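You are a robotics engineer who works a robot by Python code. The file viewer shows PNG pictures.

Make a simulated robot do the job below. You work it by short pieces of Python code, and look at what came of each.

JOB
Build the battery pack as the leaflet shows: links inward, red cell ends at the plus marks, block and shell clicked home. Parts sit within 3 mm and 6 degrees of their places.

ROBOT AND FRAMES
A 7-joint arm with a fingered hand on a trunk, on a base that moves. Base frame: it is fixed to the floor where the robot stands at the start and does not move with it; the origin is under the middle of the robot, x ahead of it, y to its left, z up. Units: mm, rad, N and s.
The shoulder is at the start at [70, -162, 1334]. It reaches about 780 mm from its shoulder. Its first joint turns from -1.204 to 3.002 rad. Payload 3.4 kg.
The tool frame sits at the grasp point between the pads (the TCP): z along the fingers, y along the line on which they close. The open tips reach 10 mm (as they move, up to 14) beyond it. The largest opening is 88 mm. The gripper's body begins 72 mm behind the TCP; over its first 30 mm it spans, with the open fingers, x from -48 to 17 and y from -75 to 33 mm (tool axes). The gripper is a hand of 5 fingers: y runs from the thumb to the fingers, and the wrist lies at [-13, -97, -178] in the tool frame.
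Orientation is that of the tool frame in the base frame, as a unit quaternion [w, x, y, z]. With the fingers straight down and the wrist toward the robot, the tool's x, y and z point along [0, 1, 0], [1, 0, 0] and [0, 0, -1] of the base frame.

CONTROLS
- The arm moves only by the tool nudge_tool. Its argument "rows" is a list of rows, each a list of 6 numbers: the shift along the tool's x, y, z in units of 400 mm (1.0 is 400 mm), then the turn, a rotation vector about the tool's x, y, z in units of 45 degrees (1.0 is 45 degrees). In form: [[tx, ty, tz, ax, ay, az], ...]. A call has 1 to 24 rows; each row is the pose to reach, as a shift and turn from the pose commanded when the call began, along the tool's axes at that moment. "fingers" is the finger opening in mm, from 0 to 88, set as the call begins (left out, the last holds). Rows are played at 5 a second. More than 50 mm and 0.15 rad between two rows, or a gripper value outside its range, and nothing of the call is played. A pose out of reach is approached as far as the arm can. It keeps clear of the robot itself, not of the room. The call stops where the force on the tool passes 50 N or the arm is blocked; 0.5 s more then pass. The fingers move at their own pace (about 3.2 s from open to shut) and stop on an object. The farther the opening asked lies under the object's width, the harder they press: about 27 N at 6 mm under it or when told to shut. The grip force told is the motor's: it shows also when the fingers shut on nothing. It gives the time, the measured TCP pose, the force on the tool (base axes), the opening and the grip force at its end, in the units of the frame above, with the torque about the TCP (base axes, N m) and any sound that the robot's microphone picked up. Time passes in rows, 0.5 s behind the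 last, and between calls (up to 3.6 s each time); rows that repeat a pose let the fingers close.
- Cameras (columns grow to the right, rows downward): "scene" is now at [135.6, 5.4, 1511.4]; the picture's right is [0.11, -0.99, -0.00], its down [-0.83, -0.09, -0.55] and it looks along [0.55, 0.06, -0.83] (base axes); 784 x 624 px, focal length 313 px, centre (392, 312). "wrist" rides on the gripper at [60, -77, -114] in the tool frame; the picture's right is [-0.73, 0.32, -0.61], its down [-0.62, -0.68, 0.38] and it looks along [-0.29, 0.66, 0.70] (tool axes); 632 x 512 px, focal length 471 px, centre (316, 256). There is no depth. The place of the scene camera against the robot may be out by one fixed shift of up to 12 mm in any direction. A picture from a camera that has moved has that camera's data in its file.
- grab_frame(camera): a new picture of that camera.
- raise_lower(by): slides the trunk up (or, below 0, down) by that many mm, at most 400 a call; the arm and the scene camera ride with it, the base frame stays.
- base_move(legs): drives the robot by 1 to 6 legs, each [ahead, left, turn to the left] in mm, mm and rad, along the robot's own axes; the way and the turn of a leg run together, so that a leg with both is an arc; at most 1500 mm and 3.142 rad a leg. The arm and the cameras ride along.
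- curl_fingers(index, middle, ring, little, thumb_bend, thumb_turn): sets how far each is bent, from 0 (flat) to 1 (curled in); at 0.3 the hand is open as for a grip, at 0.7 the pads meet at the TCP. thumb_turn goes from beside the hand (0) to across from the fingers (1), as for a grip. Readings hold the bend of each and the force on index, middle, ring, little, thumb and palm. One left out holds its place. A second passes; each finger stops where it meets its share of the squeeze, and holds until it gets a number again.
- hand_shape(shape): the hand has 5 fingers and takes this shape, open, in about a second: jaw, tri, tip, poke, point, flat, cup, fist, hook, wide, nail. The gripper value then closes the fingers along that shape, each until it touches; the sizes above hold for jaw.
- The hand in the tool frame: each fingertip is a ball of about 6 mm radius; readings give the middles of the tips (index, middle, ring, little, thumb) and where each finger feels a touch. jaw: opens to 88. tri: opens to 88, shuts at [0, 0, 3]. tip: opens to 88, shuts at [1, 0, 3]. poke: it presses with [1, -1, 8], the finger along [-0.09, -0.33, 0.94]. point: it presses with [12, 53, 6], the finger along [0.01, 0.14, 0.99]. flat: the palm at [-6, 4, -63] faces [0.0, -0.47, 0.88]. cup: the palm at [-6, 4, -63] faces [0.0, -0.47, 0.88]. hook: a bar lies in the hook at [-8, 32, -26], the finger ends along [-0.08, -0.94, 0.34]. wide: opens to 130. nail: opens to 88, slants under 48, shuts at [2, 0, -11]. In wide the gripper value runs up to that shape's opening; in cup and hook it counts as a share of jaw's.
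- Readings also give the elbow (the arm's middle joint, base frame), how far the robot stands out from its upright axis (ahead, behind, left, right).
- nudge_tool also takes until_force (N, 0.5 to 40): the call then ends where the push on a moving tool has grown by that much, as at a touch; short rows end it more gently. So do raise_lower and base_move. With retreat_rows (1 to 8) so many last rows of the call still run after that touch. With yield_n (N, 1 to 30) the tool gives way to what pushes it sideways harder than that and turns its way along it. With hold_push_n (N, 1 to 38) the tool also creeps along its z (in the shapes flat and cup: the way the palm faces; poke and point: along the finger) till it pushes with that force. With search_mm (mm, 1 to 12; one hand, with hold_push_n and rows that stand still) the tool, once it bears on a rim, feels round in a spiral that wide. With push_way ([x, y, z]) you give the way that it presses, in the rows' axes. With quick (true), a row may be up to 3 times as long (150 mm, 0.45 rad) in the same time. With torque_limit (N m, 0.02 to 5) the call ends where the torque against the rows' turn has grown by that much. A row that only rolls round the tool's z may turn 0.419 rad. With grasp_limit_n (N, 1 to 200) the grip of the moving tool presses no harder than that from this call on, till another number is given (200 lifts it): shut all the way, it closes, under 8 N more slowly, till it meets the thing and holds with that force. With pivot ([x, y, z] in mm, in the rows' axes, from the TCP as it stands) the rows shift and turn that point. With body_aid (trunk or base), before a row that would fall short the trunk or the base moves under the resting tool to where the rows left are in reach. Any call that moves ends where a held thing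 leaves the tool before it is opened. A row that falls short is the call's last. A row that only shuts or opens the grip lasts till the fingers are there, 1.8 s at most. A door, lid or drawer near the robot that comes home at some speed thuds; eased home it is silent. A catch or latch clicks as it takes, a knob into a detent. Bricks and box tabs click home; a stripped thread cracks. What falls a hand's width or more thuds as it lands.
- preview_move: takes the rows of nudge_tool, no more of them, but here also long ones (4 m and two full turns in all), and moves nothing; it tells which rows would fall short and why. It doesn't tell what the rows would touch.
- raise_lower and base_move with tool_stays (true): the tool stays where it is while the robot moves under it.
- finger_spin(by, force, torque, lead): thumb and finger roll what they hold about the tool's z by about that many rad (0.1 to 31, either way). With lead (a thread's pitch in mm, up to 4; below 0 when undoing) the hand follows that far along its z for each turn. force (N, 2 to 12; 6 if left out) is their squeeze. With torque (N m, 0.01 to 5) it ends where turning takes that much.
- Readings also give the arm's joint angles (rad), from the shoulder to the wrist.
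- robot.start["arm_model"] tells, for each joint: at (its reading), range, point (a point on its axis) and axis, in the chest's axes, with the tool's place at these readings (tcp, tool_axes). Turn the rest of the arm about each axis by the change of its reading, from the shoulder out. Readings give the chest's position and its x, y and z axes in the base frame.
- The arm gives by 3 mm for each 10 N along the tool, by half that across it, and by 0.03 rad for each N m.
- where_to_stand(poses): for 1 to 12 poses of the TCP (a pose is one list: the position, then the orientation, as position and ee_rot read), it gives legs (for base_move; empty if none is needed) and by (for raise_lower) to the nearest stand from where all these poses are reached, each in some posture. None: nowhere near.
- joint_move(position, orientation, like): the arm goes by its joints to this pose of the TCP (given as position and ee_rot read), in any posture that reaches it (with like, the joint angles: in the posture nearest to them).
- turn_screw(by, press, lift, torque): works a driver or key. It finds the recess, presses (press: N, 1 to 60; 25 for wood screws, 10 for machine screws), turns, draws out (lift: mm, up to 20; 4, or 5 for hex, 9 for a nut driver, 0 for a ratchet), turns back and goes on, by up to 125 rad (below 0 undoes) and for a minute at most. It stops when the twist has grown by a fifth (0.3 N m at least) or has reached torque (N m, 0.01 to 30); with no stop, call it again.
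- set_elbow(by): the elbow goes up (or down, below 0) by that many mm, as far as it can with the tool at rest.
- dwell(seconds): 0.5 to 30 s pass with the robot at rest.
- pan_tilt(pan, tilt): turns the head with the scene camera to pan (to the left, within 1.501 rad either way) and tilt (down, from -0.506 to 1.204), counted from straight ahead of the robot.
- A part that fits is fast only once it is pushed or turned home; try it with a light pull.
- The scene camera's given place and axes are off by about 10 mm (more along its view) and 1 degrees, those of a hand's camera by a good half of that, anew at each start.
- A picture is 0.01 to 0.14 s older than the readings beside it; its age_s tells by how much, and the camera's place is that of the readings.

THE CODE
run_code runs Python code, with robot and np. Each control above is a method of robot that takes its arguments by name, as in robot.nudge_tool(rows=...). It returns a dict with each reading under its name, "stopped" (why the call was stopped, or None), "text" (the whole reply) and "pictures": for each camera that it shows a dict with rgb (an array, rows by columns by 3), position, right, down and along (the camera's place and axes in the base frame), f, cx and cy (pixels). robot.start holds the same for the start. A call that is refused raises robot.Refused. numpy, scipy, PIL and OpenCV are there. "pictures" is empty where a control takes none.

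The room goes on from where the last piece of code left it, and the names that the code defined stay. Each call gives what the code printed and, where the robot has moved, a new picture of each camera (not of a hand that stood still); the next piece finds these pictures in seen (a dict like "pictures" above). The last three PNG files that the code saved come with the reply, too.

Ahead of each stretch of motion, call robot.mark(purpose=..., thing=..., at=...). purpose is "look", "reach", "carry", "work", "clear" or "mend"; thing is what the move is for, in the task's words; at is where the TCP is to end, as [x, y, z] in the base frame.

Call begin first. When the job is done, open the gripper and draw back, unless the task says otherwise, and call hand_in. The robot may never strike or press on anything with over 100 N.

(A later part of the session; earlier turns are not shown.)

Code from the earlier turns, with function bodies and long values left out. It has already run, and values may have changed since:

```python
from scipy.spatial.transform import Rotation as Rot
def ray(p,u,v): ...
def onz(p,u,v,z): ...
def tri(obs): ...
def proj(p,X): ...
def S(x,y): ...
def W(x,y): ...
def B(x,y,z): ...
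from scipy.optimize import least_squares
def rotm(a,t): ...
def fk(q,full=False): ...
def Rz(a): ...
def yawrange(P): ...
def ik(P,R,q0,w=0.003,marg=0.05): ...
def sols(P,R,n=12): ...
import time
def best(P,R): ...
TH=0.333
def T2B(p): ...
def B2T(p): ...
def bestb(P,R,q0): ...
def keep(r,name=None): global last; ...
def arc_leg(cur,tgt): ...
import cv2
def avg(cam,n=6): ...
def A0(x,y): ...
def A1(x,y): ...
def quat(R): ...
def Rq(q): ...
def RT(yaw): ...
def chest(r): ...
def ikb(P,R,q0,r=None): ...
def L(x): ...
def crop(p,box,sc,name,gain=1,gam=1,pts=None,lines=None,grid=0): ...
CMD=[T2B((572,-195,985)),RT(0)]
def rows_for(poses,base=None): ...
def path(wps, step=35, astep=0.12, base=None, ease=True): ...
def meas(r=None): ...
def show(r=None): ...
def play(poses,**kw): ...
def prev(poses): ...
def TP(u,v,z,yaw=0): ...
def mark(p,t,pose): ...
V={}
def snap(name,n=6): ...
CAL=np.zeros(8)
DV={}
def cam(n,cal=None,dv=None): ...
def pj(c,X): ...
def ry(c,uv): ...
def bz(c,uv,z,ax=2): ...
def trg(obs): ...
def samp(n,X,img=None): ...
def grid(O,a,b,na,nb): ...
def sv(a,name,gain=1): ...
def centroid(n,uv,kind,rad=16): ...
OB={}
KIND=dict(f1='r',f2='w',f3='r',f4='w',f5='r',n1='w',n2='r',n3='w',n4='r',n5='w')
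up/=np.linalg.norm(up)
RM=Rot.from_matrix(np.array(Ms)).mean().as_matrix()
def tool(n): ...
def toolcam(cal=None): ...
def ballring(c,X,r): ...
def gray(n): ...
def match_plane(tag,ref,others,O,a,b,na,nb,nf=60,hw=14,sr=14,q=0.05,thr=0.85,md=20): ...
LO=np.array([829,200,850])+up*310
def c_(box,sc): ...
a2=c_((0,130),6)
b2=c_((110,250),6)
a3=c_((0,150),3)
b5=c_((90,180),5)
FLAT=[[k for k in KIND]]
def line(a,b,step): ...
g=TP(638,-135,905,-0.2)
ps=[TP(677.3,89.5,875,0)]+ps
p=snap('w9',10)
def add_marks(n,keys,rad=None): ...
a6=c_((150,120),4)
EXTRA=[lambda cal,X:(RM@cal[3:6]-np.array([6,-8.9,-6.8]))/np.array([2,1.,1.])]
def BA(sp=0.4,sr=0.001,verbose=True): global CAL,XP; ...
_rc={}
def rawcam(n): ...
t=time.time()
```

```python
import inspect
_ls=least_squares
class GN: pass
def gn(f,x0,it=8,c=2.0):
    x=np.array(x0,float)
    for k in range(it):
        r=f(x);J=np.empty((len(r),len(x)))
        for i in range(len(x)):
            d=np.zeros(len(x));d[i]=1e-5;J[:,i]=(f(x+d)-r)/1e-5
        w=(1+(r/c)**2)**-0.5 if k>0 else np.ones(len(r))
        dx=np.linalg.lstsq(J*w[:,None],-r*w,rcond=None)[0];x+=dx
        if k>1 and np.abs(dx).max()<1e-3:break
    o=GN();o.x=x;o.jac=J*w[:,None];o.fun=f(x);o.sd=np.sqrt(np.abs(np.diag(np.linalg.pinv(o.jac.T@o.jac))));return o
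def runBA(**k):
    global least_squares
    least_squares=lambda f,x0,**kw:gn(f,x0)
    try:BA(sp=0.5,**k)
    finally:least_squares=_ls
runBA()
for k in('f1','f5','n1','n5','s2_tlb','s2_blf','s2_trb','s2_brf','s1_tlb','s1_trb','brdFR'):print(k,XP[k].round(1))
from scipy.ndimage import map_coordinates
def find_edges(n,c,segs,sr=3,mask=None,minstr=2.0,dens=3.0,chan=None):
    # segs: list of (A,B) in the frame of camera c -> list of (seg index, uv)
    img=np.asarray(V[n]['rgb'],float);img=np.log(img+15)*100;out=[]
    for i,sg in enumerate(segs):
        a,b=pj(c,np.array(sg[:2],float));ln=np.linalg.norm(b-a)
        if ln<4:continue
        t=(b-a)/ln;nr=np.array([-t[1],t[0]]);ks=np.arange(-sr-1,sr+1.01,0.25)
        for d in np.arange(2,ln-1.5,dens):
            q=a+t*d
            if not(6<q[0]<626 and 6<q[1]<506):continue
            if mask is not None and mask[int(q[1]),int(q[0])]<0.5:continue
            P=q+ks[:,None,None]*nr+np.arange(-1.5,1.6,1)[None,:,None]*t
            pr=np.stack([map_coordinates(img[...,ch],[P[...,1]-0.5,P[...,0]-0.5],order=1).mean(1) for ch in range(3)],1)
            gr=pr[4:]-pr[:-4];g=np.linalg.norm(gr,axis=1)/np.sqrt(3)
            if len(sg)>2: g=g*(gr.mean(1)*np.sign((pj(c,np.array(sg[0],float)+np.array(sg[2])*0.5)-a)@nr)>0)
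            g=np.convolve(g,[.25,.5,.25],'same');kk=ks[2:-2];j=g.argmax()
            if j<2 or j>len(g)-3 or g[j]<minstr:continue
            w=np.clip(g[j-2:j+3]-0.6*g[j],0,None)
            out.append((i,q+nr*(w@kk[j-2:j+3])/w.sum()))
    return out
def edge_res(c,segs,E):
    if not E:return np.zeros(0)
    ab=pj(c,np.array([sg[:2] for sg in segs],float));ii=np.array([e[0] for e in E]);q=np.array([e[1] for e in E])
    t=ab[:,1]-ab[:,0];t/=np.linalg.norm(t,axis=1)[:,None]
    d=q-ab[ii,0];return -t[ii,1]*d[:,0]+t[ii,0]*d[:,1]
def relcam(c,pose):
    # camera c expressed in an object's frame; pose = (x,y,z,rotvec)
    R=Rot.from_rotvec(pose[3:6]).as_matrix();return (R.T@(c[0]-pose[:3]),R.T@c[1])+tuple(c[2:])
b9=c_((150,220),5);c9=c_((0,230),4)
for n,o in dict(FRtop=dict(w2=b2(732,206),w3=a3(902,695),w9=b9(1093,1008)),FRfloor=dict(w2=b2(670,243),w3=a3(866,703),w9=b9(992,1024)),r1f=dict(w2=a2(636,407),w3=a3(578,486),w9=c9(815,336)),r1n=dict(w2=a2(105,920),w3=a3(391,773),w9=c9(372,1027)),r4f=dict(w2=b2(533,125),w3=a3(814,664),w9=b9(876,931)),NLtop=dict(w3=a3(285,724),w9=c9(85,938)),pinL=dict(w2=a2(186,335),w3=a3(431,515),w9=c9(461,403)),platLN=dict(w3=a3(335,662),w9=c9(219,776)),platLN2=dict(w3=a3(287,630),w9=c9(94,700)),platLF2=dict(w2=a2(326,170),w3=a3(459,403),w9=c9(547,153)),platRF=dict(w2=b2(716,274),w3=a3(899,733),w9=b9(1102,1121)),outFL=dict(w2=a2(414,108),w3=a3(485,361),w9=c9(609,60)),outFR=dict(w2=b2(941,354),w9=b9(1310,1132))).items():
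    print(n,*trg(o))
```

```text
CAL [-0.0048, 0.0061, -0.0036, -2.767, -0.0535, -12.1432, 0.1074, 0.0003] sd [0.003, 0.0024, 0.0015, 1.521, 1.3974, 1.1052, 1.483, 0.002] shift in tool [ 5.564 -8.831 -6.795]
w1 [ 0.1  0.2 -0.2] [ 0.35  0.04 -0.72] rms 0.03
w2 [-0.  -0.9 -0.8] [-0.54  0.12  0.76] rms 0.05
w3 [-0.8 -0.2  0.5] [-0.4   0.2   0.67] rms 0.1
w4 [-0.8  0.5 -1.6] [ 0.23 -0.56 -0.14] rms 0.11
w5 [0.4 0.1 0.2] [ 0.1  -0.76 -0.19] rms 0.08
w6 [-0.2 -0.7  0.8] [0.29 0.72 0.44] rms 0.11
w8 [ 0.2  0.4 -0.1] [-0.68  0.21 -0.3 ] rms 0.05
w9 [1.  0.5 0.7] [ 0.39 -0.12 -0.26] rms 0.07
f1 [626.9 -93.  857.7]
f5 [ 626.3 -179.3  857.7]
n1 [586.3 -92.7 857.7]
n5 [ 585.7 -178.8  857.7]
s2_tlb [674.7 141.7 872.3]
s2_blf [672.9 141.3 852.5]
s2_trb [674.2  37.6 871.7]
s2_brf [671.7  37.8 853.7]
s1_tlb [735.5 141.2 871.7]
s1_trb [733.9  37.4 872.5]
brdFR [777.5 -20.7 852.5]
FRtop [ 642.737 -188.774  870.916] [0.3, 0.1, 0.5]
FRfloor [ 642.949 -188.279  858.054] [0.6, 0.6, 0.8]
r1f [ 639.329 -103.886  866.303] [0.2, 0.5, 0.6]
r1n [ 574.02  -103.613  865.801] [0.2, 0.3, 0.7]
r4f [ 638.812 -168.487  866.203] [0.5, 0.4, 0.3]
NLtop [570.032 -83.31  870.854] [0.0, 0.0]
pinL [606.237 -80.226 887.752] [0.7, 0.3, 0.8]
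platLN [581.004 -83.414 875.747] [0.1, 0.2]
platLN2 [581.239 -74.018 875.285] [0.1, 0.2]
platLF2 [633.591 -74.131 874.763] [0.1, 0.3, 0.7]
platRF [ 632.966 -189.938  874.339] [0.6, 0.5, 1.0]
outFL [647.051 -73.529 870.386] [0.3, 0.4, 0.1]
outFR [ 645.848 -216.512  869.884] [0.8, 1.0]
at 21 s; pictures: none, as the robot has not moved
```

```python
# tray frame: origin centre of bay floor
TPN=['ma','ra','rh','rt','wa','wb','wh','oa','pa','ph','ob','mz']
TPV=np.array([20.3,32.7,8.3,1.0,36.5,52.7,13,40.5,26,17.3,62.2,0.1]);PITCH=21.55
def tray_marks(v):
    return {k:np.array([v[0] if k[0]=='f' else -v[0],(3-int(k[1]))*PITCH,v[11]]) for k in KIND}
def tray_segs(v,n):
    ma,ra,rh,rt,wa,wb,wh,oa,pa,ph,ob,mz=v;S=[]
    for j in(1.5,.5,-.5,-1.5):
        b=j*PITCH
        S+=[((-ra,b+rt,rh),(ra,b+rt,rh),(0,-1,0)),((-ra,b-rt,rh),(ra,b-rt,rh),(0,1,0)),((ra,b-rt,rh),(ra,b+rt,rh),(-1,0,0)),((-ra,b-rt,rh),(-ra,b+rt,rh),(1,0,0))]
    S+=[((-wa,-wb,wh),(-wa,wb,wh),(-1,0,0)),((-wa,-wb,wh),(-pa,-wb,wh),(0,-1,0)),((wa,-wb,wh),(pa,-wb,wh),(0,-1,0)),((-pa,-wb,ph),(pa-3,-wb,ph),(0,-1,0))]
    if n!='w9':S+=[((wa,-wb,wh),(wa,wb,wh),(1,0,0))]
    if n!='w2':S+=[((-wa,wb,wh),(-pa,wb,wh),(0,1,0)),((wa-2,wb,wh),(pa+4,wb,wh),(0,1,0)),((-pa,wb,ph),(pa,wb,ph),(0,1,0))]
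    S+=[((wa,-wb,0),(wa,-wb+17,0),(-1,0,0)),((wa,wb,0),(wa,wb-17,0),(-1,0,0)),((-wa+5,-wb,0),(wa,-wb,0),(0,1,0))]
    return S
def polymask(*polys):
    m=np.ones((512,632),np.float32)
    for q in polys:cv2.fillPoly(m,[np.array(q,np.int32)],0)
    return m
MK={'w2':None,'w3':polymask([(252,440),(262,412),(300,398),(632,300),(632,512),(330,480),(280,470),(255,458)]),'w9':polymask([(161,275),(194,241),(632,200),(632,420),(420,425),(380,432)])}
TRAY=np.array([606.3,-135.95,857.6,0,0,-0.007])
names=['w2','w3','w9'];x=np.r_[TPV,TRAY,TRAY,TRAY]
for sr in(3,2,1.5):
    Es={n:find_edges(n,relcam(cam(n),x[12+6*j:18+6*j]),tray_segs(x[:12],n),sr,MK[n]) for j,n in enumerate(names)}
    def f(x):
        r=[(x[:12]-TPV)/2,[(x[11]-0.1)/0.1]]
        for j,n in enumerate(names):
            ps=x[12+6*j:18+6*j];c=relcam(cam(n),ps);M=tray_marks(x[:12])
            r+=[edge_res(c,tray_segs(x[:12],n),Es[n])/0.4,(ps-TRAY)/np.array([2,2,2,.002,.002,.01])]+[(pj(c,M[k])-OB[k][n])/0.1 for k in KIND if n in OB[k]]
        return np.concatenate(r)
    o=gn(f,x);x=o.x
TPV=x[:12];print(dict(zip(TPN,TPV.round(2))));print(x[12:].reshape(3,6)*[1,1,1,1000,1000,1000],np.sqrt(np.mean(o.fun**2)))
T9=x[24:30]
# strip frame: origin middle of the bottom, x from link face to back, y along (+ = long links' end)
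def strip_segs(d):
    l,h,t=d;t=t/2
    return [((-t,l,0),(-t,-l,0),(0,0,1)),((t,l,h),(t,-l,h),(-1,0,0)),((-t,l,h),(t,l,h),(0,-1,0)),((-t,-l,h),(t,-l,h),(0,1,0)),((-t,-l,0),(-t,-l,h),(0,1,0)),((t,l,0),(t,l,h),(0,-1,0))]
def strip_pts(d):
    l,h,t=d;t=t/2
    return dict(tlb=(t,l,h),tlf=(-t,l,h),blf=(-t,l,0),trb=(t,-l,h),trf=(-t,-l,h),brf=(-t,-l,0))
b8=c_((150,220),5)
SO={'w4':{k:OB['s2_'+k]['w4'] for k in('tlb','tlf','blf','trb','brf')},'w5':dict({k:OB['s2_'+k]['w5'] for k in('tlb','tlf','blf','trb','brf')},trf=b5(1137,1294)),'w6':dict(tlb=a6(172,463),blf=a6(57,582),tlf=a6(152,490)),
'w8':dict(tlb=b8(224,108),tlf=b8(199,137),blf=b8(82,256),trb=b8(1341,981),trf=b8(1334,1021),brf=b8(1160,1057)),
'w9':dict(tlb=b9(225,124),tlf=b9(203,153),blf=b9(75,272),trb=b9(1335,969),trf=b9(1330,1002),brf=b9(1157,1039))}
x=np.r_[52,19,3,673,89.6,853,0,0,-0.006]
def f(x):
    P=strip_pts(x[:3]);return np.concatenate([(pj(relcam(cam(n),x[3:]),P[k])-u)/0.4 for n in('w4','w5','w6') for k,u in SO[n].items()]+[[x[6]/0.003,x[7]/0.02]])
o=gn(f,x);print(o.x,o.sd,np.abs(o.fun).max());SD=o.x[:3]
for n in('w8','w9'):
    P=strip_pts(SD);x0=np.r_[tool(n)[0]+[-2,0,-18],0,0,0]
    o=gn(lambda x:np.concatenate([(pj(relcam(cam(n),x),P[k])-u)/0.4 for k,u in SO[n].items()]),x0);print(n,o.x,o.sd,np.abs(o.fun).max(),'tool',tool(n)[0])
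crop(V['w9'],(0,220,440,512),3.5,'a.png',gain=1.8,lines=[pj(relcam(cam('w9'),T9),np.array(g[:2],float)) for g in tray_segs(TPV,'w9')])
```

```text
{'ma': np.float64(20.34), 'ra': np.float64(32.8), 'rh': np.float64(8.82), 'rt': np.float64(1.29), 'wa': np.float64(37.1), 'wb': np.float64(52.56), 'wh': np.float64(13.49), 'oa': np.float64(40.5), 'pa': np.float64(26.0), 'ph': np.float64(18.37), 'ob': np.float64(62.2), 'mz': np.float64(-0.03)}
[[ 606.429 -136.09   857.547    7.685   -1.303   -4.759]
 [ 606.372 -136.065  857.632    2.95    -3.048   -5.605]
 [ 606.489 -136.157  857.351    2.639   -4.438   -5.444]] 0.6157784747072216
[ 51.88   18.157   2.811 673.427  89.662 853.563  -0.002  -0.011  -0.008] [0.116 0.341 0.12  0.238 0.12  0.465 0.003 0.01  0.002] 1.6565569469316266
w8 [674.128  89.113 852.385  -0.014   0.045  -0.002] [0.294 0.174 0.446 0.007 0.009 0.005] 2.0186363143939445 tool [676.529  89.697 871.7  ]
w9 [ 635.624 -133.803  884.077    0.013    0.051    0.035] [0.311 0.197 0.48  0.007 0.009 0.005] 1.2477898872485582 tool [ 638.279 -133.202  903.188]
at 21 s; pictures: a.png
```

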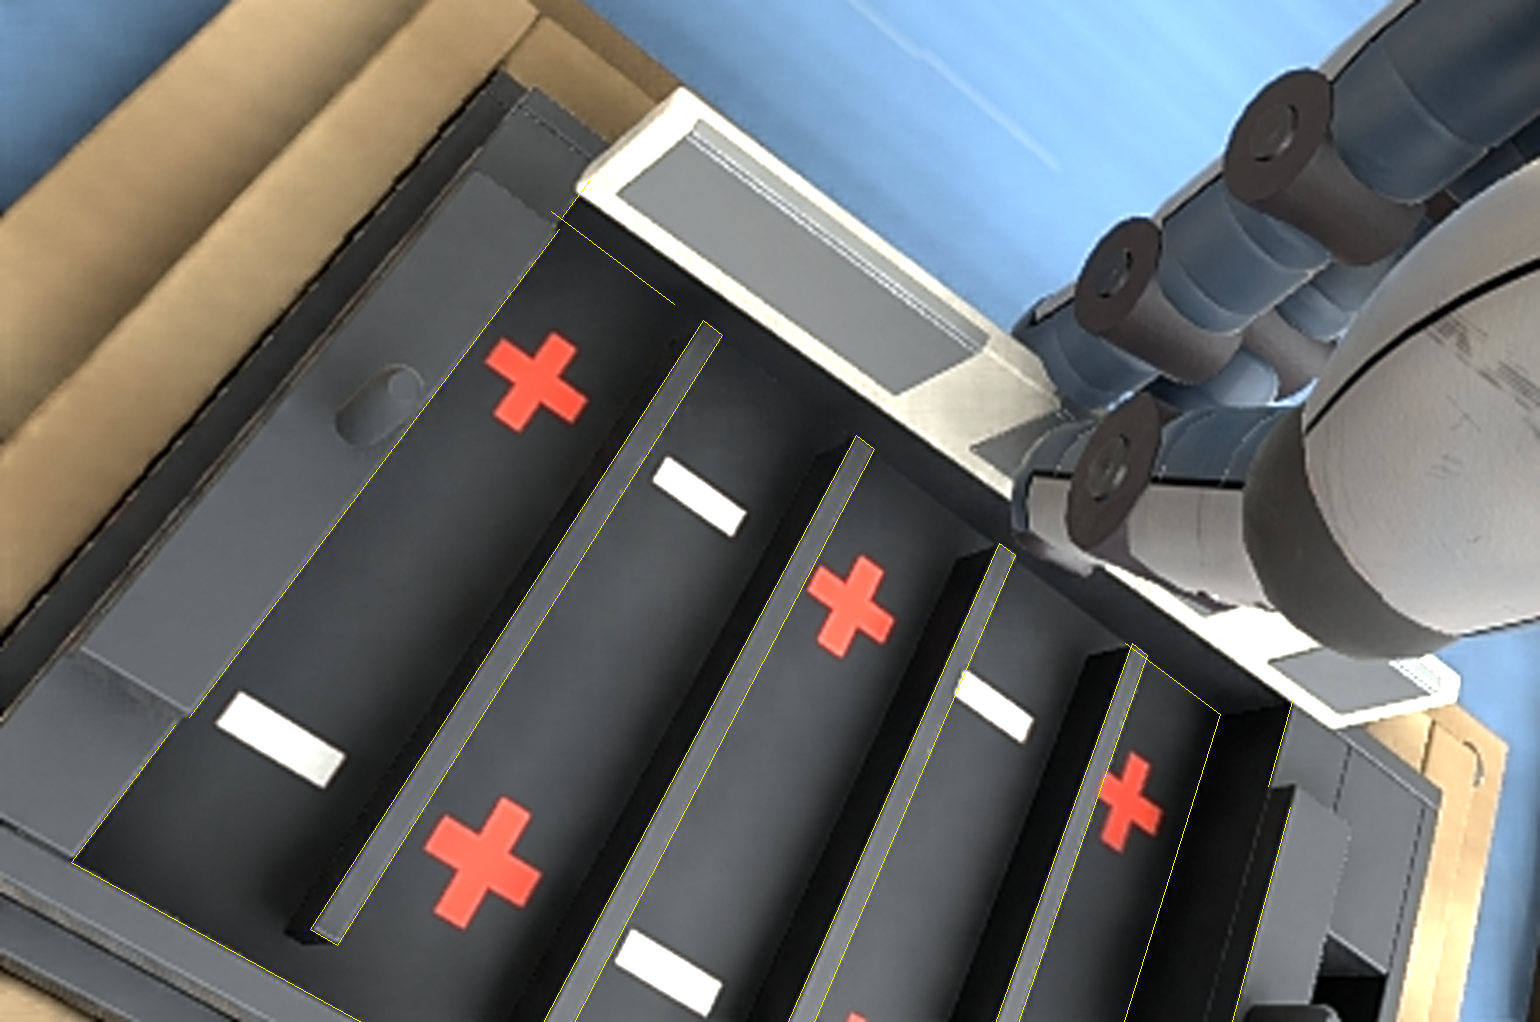

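```python
def strip_segs(d):
    l,h,t,y1,y2,y3,y4,y5,y6,zl=d;t=t/2;e=-t-0.15
    S=[((-t,l,0),(-t,-l,0),(0,0,1)),((t,l,h),(t,-l,h),(-1,0,0)),((-t,l,h),(t,l,h),(0,-1,0)),((-t,-l,h),(t,-l,h),(0,1,0)),((-t,-l,0),(-t,-l,h),(0,1,0))]
    for i,y in enumerate((y1,y2,y3,y4,y5,y6)):S.append(((e,y,zl),(e,y,h-3),(0,1 if i%2==0 else -1,0)))
    for a,b in((y1,y2),(y3,y4),(y5,y6)):S.append(((e,a,zl),(e,b,zl),(0,0,-1)))
    return S
S2=np.array([673.427,89.662,853.563,-0.002,-0.011,-0.008])
c=relcam(cam('w5'),S2)
print([bz(c,b5(*u),-1.55,0).round(1) for u in[(119,665),(470,895),(555,962),(865,1172),(928,1230),(1018,1296)]])
def holdermask(n,ps):
    c=relcam(cam(n),ps);P=np.array([(x,y,z) for x in(-9,-1.5) for y in(-31,31) for z in(0,7.5)],float)
    return polymask(cv2.convexHull(pj(c,P).astype(np.int32))[:,0])
HANDC=polymask([(285,313),(305,280),(350,235),(450,170),(632,170),(632,420),(420,403),(403,411),(380,410),(360,398),(345,401),(310,388),(286,377),(285,355),(298,338)])
MK['w4']=holdermask('w4',S2);MK['w5']=holdermask('w5',S2)*polymask([(276,360),(400,360),(400,420),(300,412),(278,398)]);MK['w6']=holdermask('w6',S2)*polymask([(275,362),(365,360),(400,280),(632,280),(632,512),(275,512)]);MK['w8']=holdermask('w8',S2)*HANDC
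SD0=np.array([51.88,18.1,2.9,49,15.5,6,-27.5,-37,-49,2.5])
x=np.r_[SD0,S2,S2,S2,674.1,89.1,852.4,-0.014,0.045,0,635.6,-133.8,884.08,0.013,0.051,0.035];names=['w4','w5','w6','w8','w9']
for sr in(3,2,1.5):
    Es={n:find_edges(n,relcam(cam(n),x[10+6*j:16+6*j]),strip_segs(x[:10]),sr,MK[n] if n!='w9' else HANDC,dens=2) for j,n in enumerate(names)}
    def f(x):
        r=[(x[:10]-SD0)/2];P=strip_pts(x[:3]);m=x[10:28].reshape(3,6).mean(0)
        for j,n in enumerate(names):
            ps=x[10+6*j:16+6*j];c=relcam(cam(n),ps)
            r+=[edge_res(c,strip_segs(x[:10]),Es[n])/0.4]+[(pj(c,P[k])-u)/0.5 for k,u in SO[n].items()]
            if j<3:r+=[(ps-m)/np.array([.1,.1,.1,.0005,.0005,.0005]),[ps[3]/0.003]]
        return np.concatenate(r)
    o=gn(f,x);x=o.x
SD=x[:10];print(SD);print(x[10:].reshape(-1,6)*[1,1,1,1000,1000,1000],np.sqrt(np.mean(o.fun**2)),o.sd[-6:]);ST9=x[-6:]
crop(V['w9'],(150,220,430,450),5,'a.png',gain=1.2,pts=[e[1] for e in Es['w9']],lines=[pj(relcam(cam('w9'),ST9),np.array(g[:2],float)) for g in strip_segs(SD)])
```

```text
[array([-1.5, 49. ,  3.3]), array([-1.5, 15.4,  6.2]), array([-1.5,  5.8,  5. ]), array([ -1.5, -28.2,   6.5]), array([ -1.5, -37.4,   4.1]), array([ -1.5, -48.9,   3.7])]
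[ 52.128  18.018   3.064  49.357  15.517   5.991 -27.978 -37.254 -49.8     3.322]
[[ 673.637   89.699  852.838    0.508    5.943   -6.598]
 [ 673.634   89.575  852.92     0.433    5.992   -6.396]
 [ 673.745   89.573  852.8      0.904    5.64    -7.384]
 [ 673.554   89.372  853.37     8.004   40.818   12.709]
 [ 635.246 -133.63   884.428   24.295   60.616   44.09 ]] 0.4014566180751246 [0.24  0.167 0.399 0.003 0.004 0.002]
at 21 s; pictures: a.png
```

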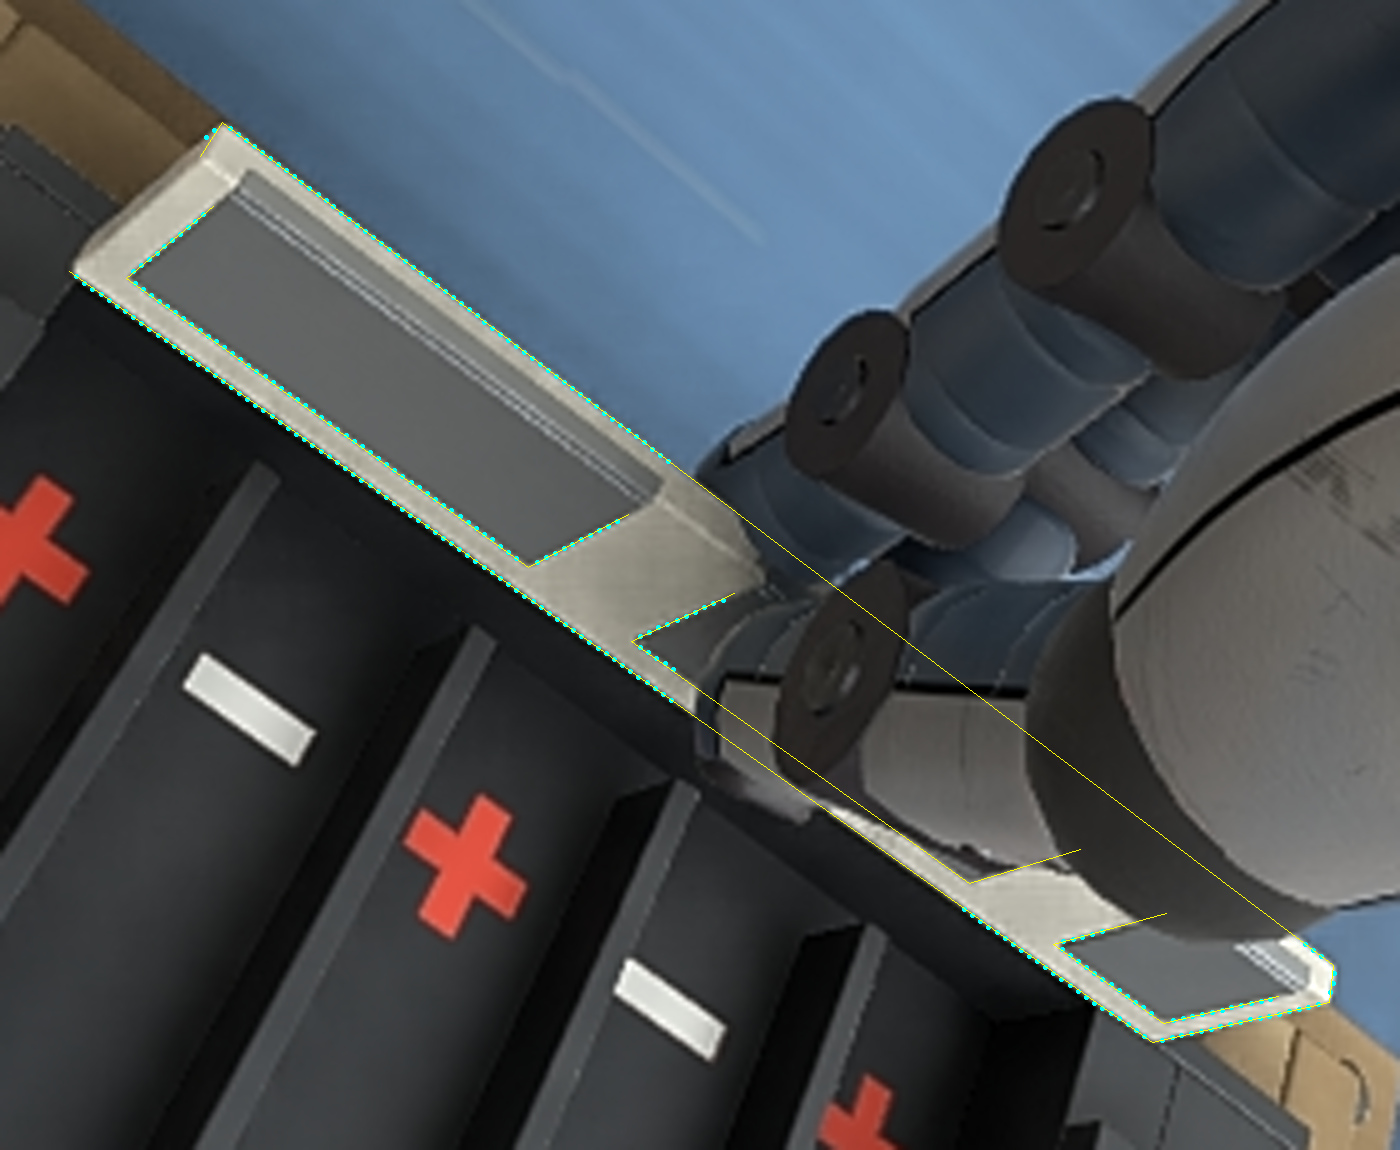

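```python
def H(p): M=np.eye(4);M[:3,:3]=Rot.from_rotvec(p[3:6]).as_matrix();M[:3,3]=p[:3];return M
def unH(M): return np.r_[M[:3,3],Rot.from_matrix(M[:3,:3]).as_rotvec()]
def pp(p): return np.r_[p[:3],np.degrees(Rot.from_rotvec(p[3:]).as_euler('ZYX')[::-1])].round(2)
TRAY=np.array([606.43,-136.1,857.5,0,0,-0.0053])
def hullmask(c,P,grow=3):
    m=polymask(cv2.convexHull(pj(c,np.array(P,float)).astype(np.int32))[:,0]);return cv2.erode(m,np.ones((2*grow+1,2*grow+1),np.uint8))
def boxpts(x,y,z): return [(a,b,c) for a in x for b in y for c in z]
def fit_obj(n,segs,p0,mask,srs=(5,3,2,1.5),sig=(3,3,3,.05,.05,.05),pts=(),dens=2,minstr=2.0):
    H0=H(p0);x=np.zeros(6);c0=cam(n)
    cc=lambda x:relcam(c0,unH(H0@H(x)))
    for sr in srs:
        sg=segs(cc(x)) if callable(segs) else segs
        E=find_edges(n,cc(x),sg,sr,mask,dens=dens,minstr=minstr) if sr else []
        o=gn(lambda x:np.concatenate([edge_res(cc(x),sg,E)/0.4,x/np.array(sig)]+[(pj(cc(x),P)-u)/s_ for P,u,s_ in pts]),x,c=1.0);x=o.x
    r=edge_res(cc(x),sg,E)
    global LASTE;LASTE=E
    if len(r):print('  fit n',len(E),'med',np.median(np.abs(r)).round(2),'rms',np.sqrt(np.mean(r**2)).round(2),'sd',o.sd.round(3))
    return unH(H0@H(x))
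def fit_tray(n,mask,keys=None,segs=None,p0=None):
    p0=TRAY if p0 is None else p0
    M=tray_marks(TPV);c=relcam(cam(n),p0);pts=[]
    for k in (KIND if keys is None else keys):
        uv=pj(c,M[k]);cs=pj(c,M[k]+np.array(boxpts((-6,6) if KIND[k]=='r' else (-2.5,2.5),(-6,6),(0,))))
        if cs.min()<1 or cs[:,0].max()>630 or cs[:,1].max()>510:continue
        if min(mask[int(v),int(u)] for u,v in list(cs)+[uv])<0.5:continue
        pts.append((M[k],centroid(n,uv,KIND[k],int(470*9/np.linalg.norm(M[k]-c[0]))),0.15))
    sig=(2,2,2,.003,.003,.003)
    if len(pts)>1:
        p1=fit_obj(n,[],p0,mask,(0,),sig,pts);p0=np.r_[p1[:3],p0[3:]]
    return fit_obj(n,segs or tray_segs(TPV,''),p0,mask,(2,1.5) if len(pts)>1 else (5,3,2,1.5),sig,pts,3)
def delta_pose(cur,goal,base=None):
    # tool command that takes an object from pose cur to goal (both in bench frame)
    P,R=base or CMD;D=H(goal)@np.linalg.inv(H(cur));p=B2T(P)
    return (T2B(D[:3,:3]@p+D[:3,3]),Rz(TH)@D[:3,:3]@Rz(-TH)@R)
def camH(n): c=cam(n);M=np.eye(4);M[:3,:3]=c[1];M[:3,3]=c[0];return M
def carried(p,n0,n1): return unH(camH(n1)@np.linalg.inv(camH(n0))@H(p))
def rel(T,p): return unH(np.linalg.inv(H(T))@H(p))
def inT(T,p): return unH(H(T)@H(np.array(p,float)))
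def overlay(n,items,box,sc,name='a.png',gain=1.8,gam=1):
    ls=[]
    for ps,sg in items:
        c=relcam(cam(n),ps);ls+=[pj(c,np.array(g[:2],float)) for g in (sg(c) if callable(sg) else sg)]
    crop(V[n],box,sc,name,gain=gain,gam=gam,lines=ls)
def stripmask(n,ps): return hullmask(relcam(cam(n),ps),boxpts((-1.6,1.6),(-52.2,52.2),(0,18)))
T9=fit_tray('w9',HANDC*stripmask('w9',ST9));print(pp(T9),pp(rel(T9,ST9)))
g=delta_pose(ST9,inT(T9,(33.8,0,17,0,0,0)));g0=delta_pose(ST9,inT(T9,(33.8,0,22,0,0,0)))
mark('carry','link strip',g);r=play(line(CMD,g0,6)+line(g0,g,3)+[g])
```

```text
fit n 598 med 0.09 rms 0.19 sd [0.031 0.027 0.062 0.001 0.001 0.   ]
[ 606.5  -136.17  857.32    0.14   -0.25   -0.31] [28.85  2.76 26.97  1.34  3.7   2.87]
t 23.3 stopped None | TCP [ 642.2 -137.5  893.8] cmd [ 641.6 -137.4  895.2] yaw -2.9 z [ 0.066 -0.018 -0.998] | F [-0.  -1.   0.1] M [0.   0.01 0.05] | w 0.0 10.1 [6.4, 4.8, 0.0, 0.0, 11.3, 0.1]
  q [1.117, 1.086, -2.079, 1.943, -0.054, -0.859, 1.861] tips [[7.5, 2.6, 3.5], [-8.5, 3.9, 2.8], [-21.3, -4.8, -54.8], [-31.0, -3.9, -58.8], [-0.2, -7.7, 2.9]] chest [ 226.7  118.2 1334. ]
   touch [[7.0, -0.2, 4.6], [-8.5, -0.5, 3.2], None, None, [0.0, -4.7, 3.3]]
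   joints allow a turn about the tool's z of [0.698, -5.585]
at 23 s; pictures: scene, wrist
```

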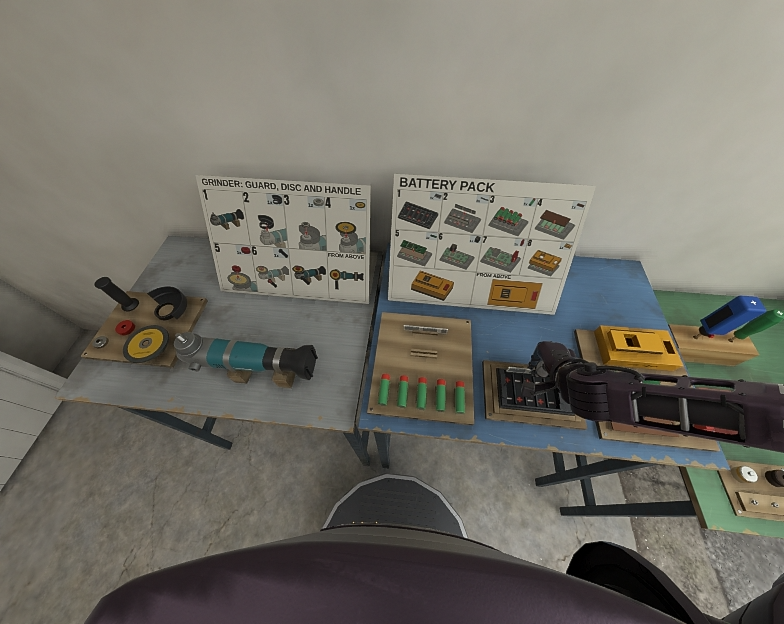

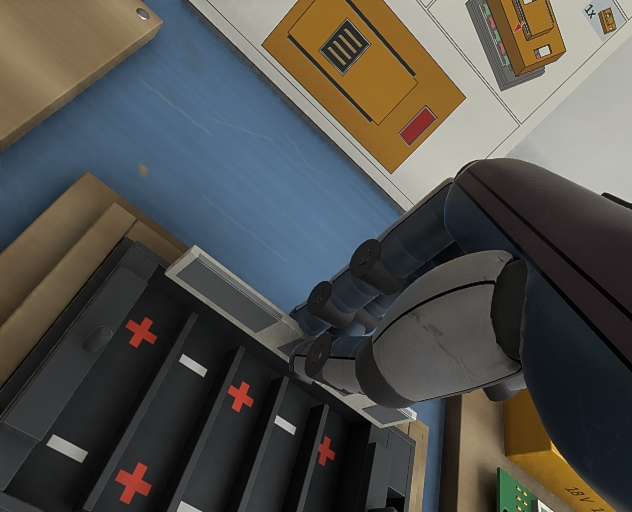

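```python
def look_strip(n,n0,S0,extra=None,box=(0,200,440,512)):
    snap(n,8);S=fit_obj(n,strip_segs(SD),carried(S0,n0,n),HANDC,(3,2,1.5))
    m=HANDC*stripmask(n,S)
    if extra is not None:m=m*extra(n)
    T=fit_tray(n,m);print('tray',pp(T),'strip in tray',pp(rel(T,S)),'slip',pp(rel(carried(S0,n0,n),S)))
    overlay(n,[(S,strip_segs(SD)),(T,tray_segs(TPV,''))],box,3.5);return S,T
ST,T=look_strip('w10','w9',ST9)
```

```text
fit n 290 med 0.09 rms 0.13 sd [0.11  0.098 0.171 0.002 0.002 0.002]
  fit n 590 med 0.08 rms 0.2 sd [0.035 0.027 0.056 0.001 0.001 0.   ]
tray [ 606.49 -134.53  858.15    0.18   -0.14   -0.35] strip in tray [33.56 -1.79 18.12  0.28 -0.19  0.04] slip [-0.09  0.09  0.13  0.19  0.11  0.04]
at 23 s; pictures: a.png
```

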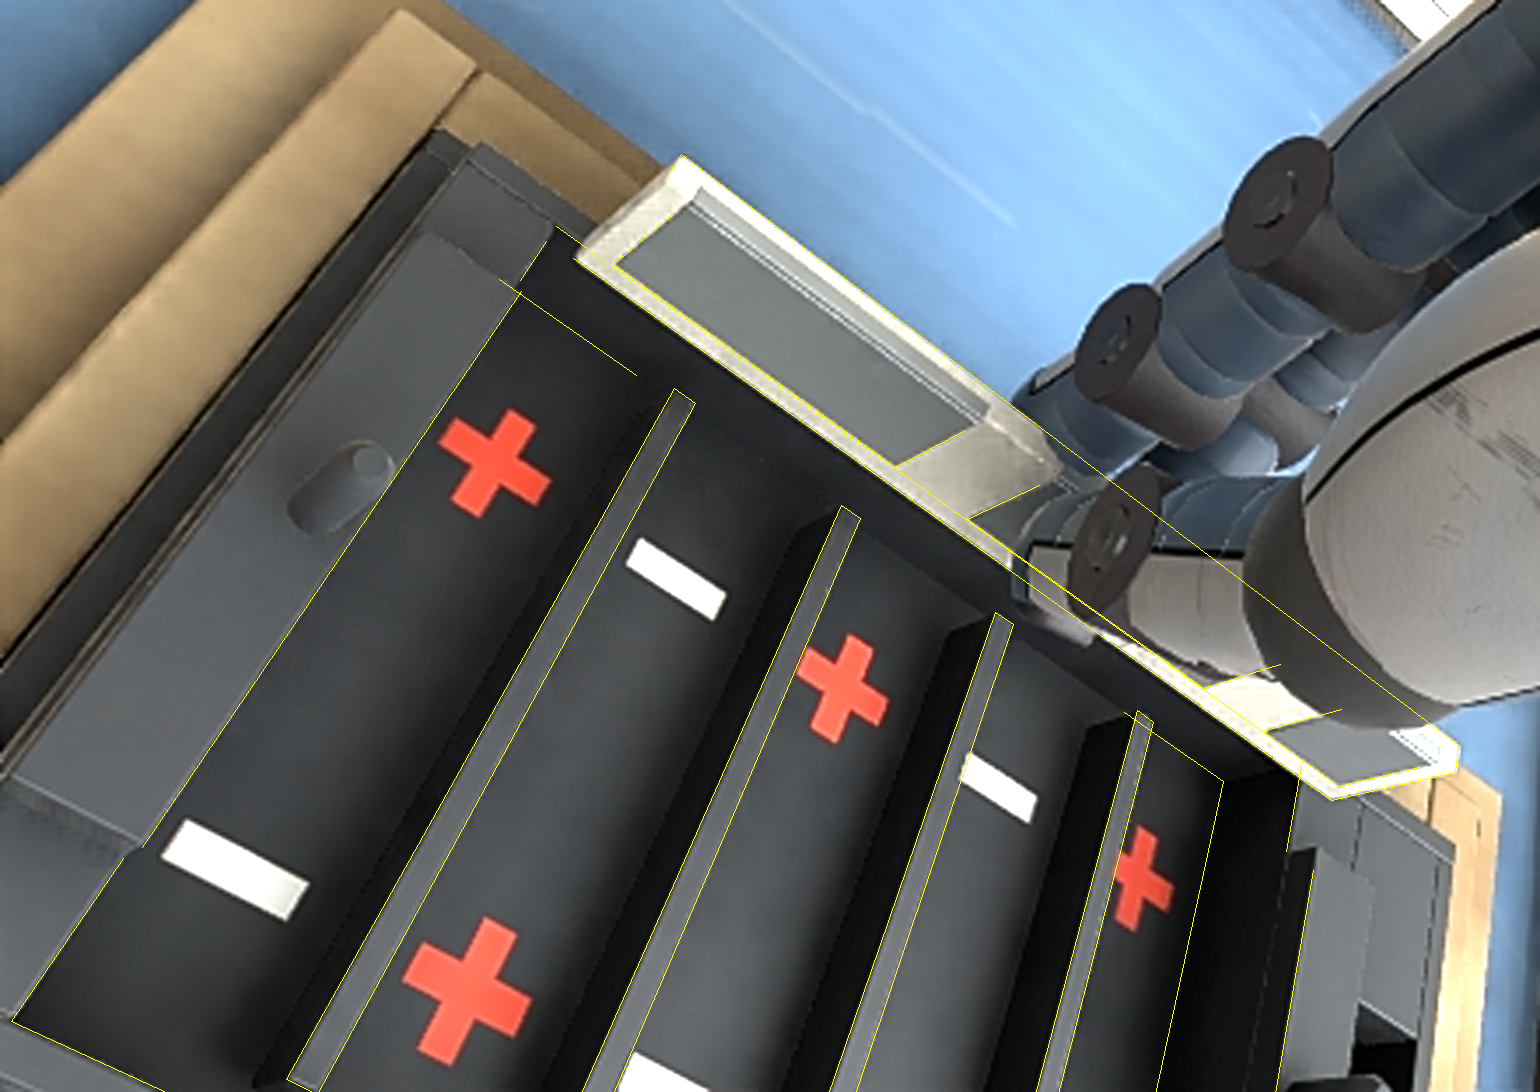

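```python
g=delta_pose(ST,inT(T,(34.3,0,15.3,0,0,0)));r=play(line(CMD,g,2)+[g])
```

```text
t 23.9 stopped None | TCP [ 642.8 -134.9  892.6] cmd [ 642.4 -135.5  892.4] yaw -2.7 z [ 0.066 -0.026 -0.998] | F [-0.2  0.6  0.3] M [-0.03 -0.01 -0.01] | w 0.0 9.5 [6.3, 4.9, 0.0, 0.0, 11.2, 0.1]
  q [1.114, 1.072, -2.077, 1.934, -0.052, -0.869, 1.861] tips [[7.5, 2.6, 3.5], [-8.5, 3.9, 2.8], [-21.3, -4.8, -54.8], [-31.0, -3.9, -58.8], [-0.2, -7.7, 2.9]] chest [ 226.8  118.2 1334. ]
   touch [[6.9, 0.5, 4.3], [-9.0, -0.4, 2.3], None, None, [0.1, -4.7, 4.0]]
   joints allow a turn about the tool's z of [0.698, -5.585]
at 24 s; pictures: scene, wrist
```

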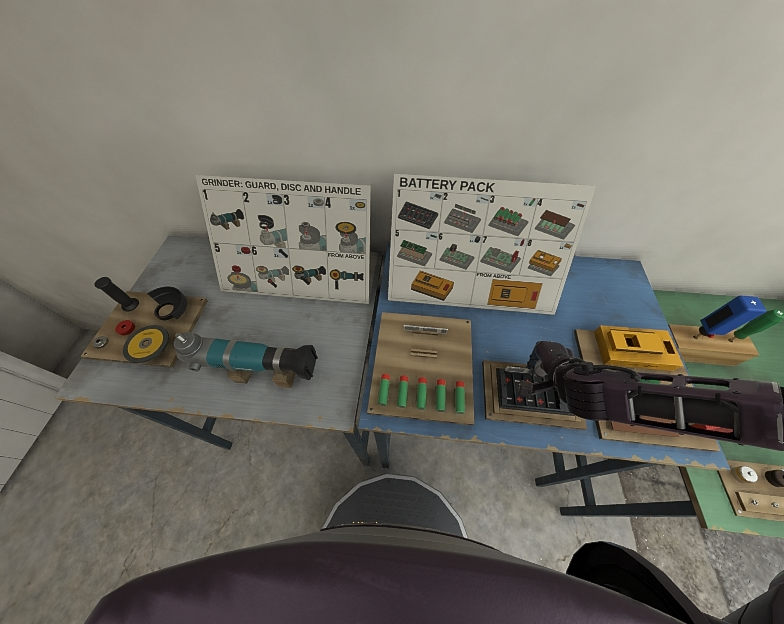

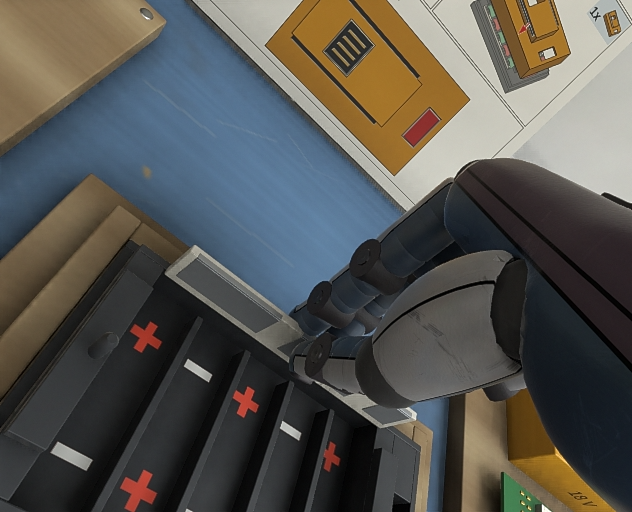

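```python
ST,T=look_strip('w11','w10',ST)
```

```text
fit n 289 med 0.08 rms 0.14 sd [0.114 0.102 0.178 0.002 0.002 0.002]
  fit n 565 med 0.08 rms 0.21 sd [0.04  0.03  0.059 0.001 0.001 0.   ]
tray [ 606.6  -137.37  859.2     0.16   -0.14   -0.46] strip in tray [35.26  0.06 16.08 -0.03 -0.23  0.05] slip [-0.02  0.03  0.04  0.04 -0.01  0.  ]
at 24 s; pictures: a.png
```

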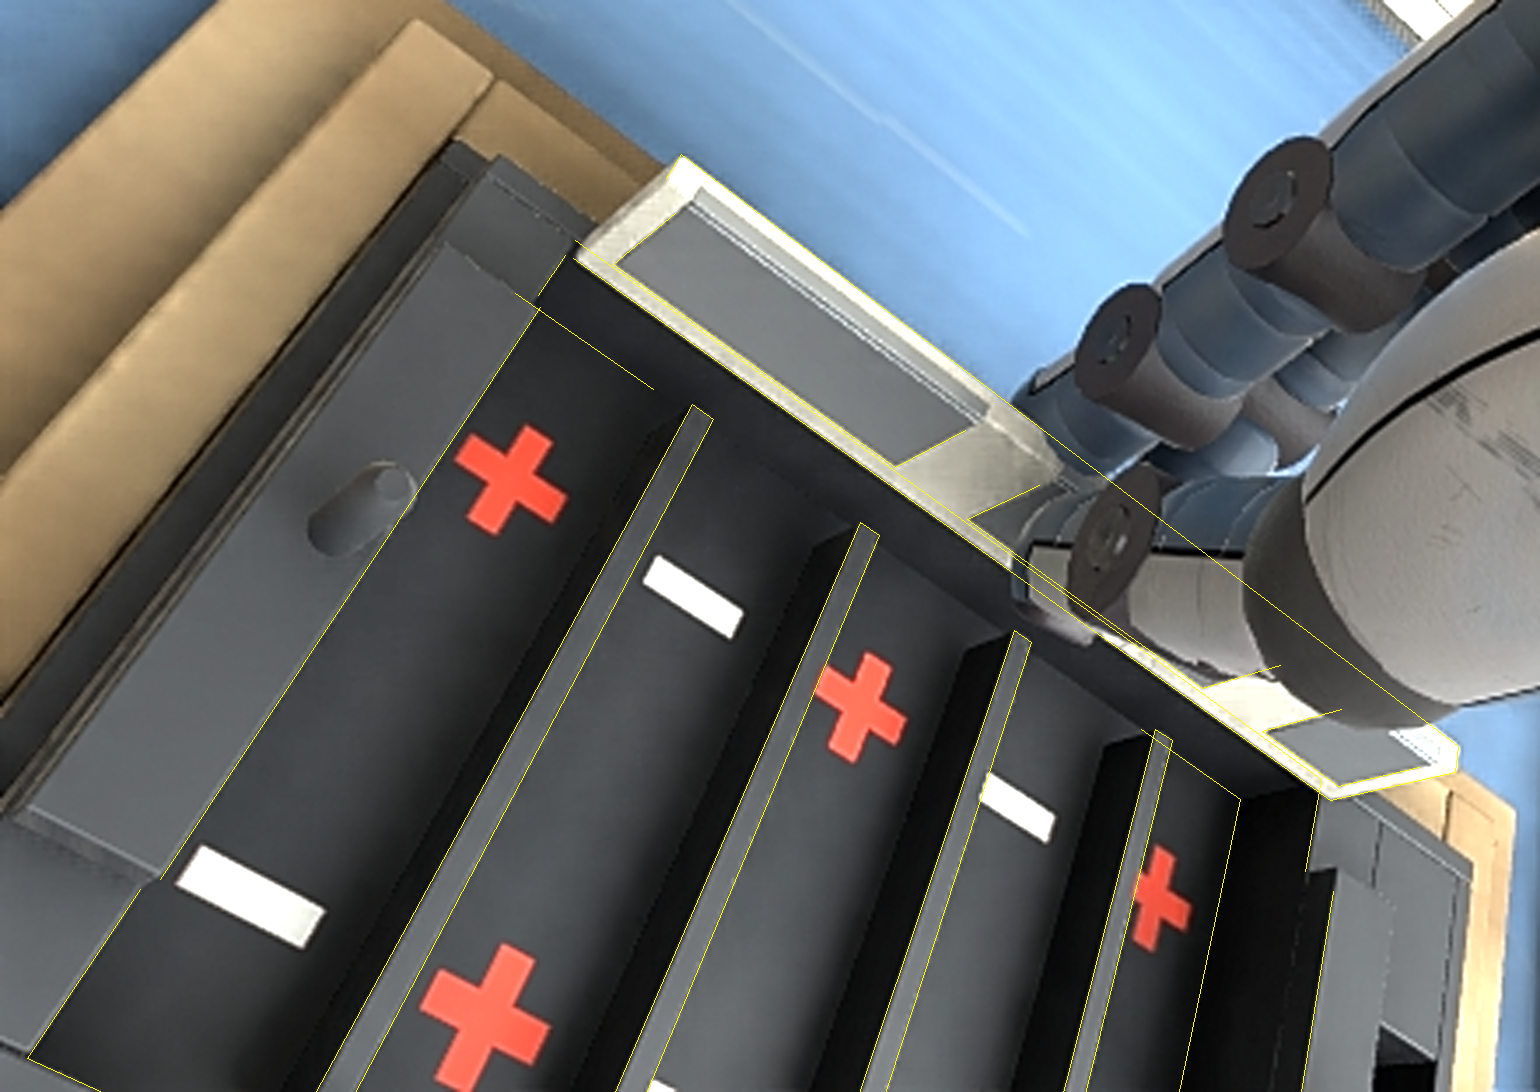

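```python
g0=delta_pose(ST,inT(T,(34.5,0,14.5,0,0,0)));g=delta_pose(ST,inT(T,(34.6,0,10.5,0,0,0)));r=play(line(CMD,g0,2)+line(g0,g,1.5),until_force=2.5)
```

```text
t 25.1 stopped None | TCP [ 640.6 -136.4  886.9] cmd [ 641.8 -135.6  886.8] yaw -2.7 z [ 0.058 -0.028 -0.998] | F [ 0.  -0.2  0.1] M [-0.01  0.01  0.  ] | w 0.0 10.4 [7.0, 5.1, 0.0, 0.1, 12.3, 0.0]
  q [1.1, 1.063, -2.077, 1.922, -0.054, -0.866, 1.864] tips [[8.1, 3.7, 4.5], [-7.7, 3.8, 3.4], [-21.4, -3.4, -54.8], [-31.0, -3.9, -58.8], [-0.2, -7.7, 2.9]] chest [ 226.7  118.2 1334. ]
   touch [[6.8, -0.6, 2.8], [-7.3, 1.3, 3.1], None, None, [-0.5, -4.2, 3.2]]
   joints allow a turn about the tool's z of [0.698, -5.585]
at 25 s; pictures: scene, wrist
```

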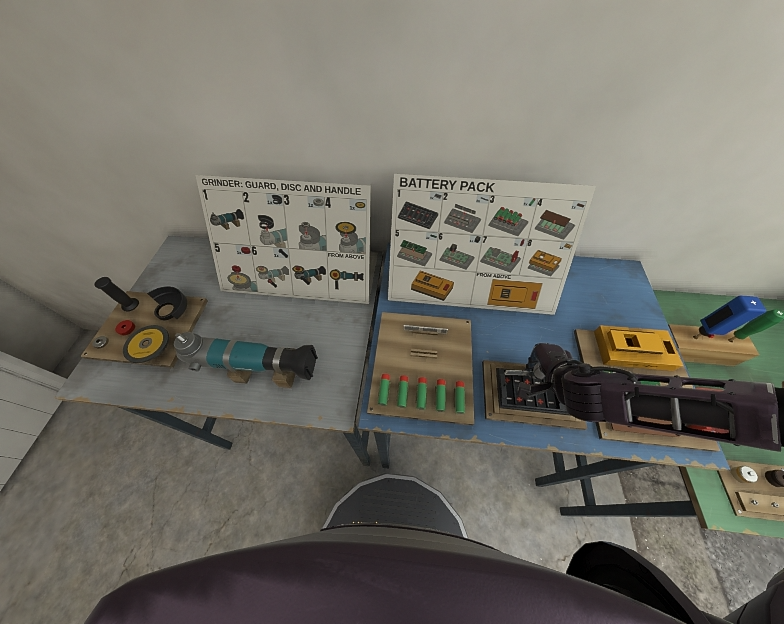

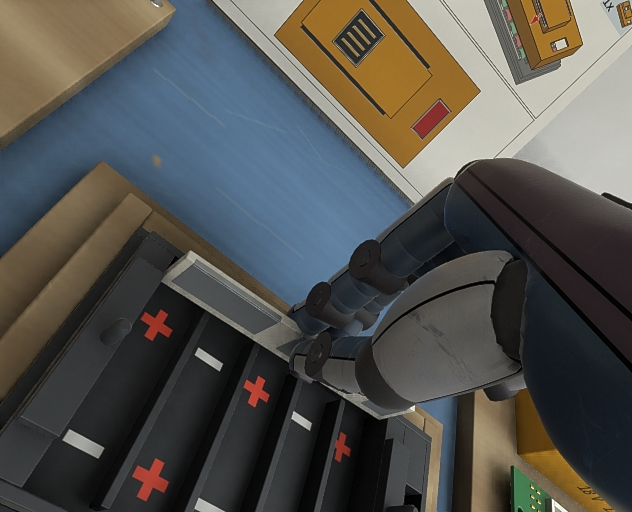

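```python
ST,T=look_strip('w12','w11',ST)
```

```text
fit n 156 med 0.35 rms 0.69 sd [0.143 0.132 0.223 0.004 0.004 0.003]
  fit n 555 med 0.09 rms 0.22 sd [0.038 0.034 0.061 0.001 0.001 0.   ]
tray [ 606.42 -136.52  856.34    0.08   -0.07   -0.16] strip in tray [33.08 -1.11  9.26  0.17  2.6  -0.29] slip [ 0.5  -0.9  -1.15  0.32  2.4  -0.16]
at 25 s; pictures: a.png
```

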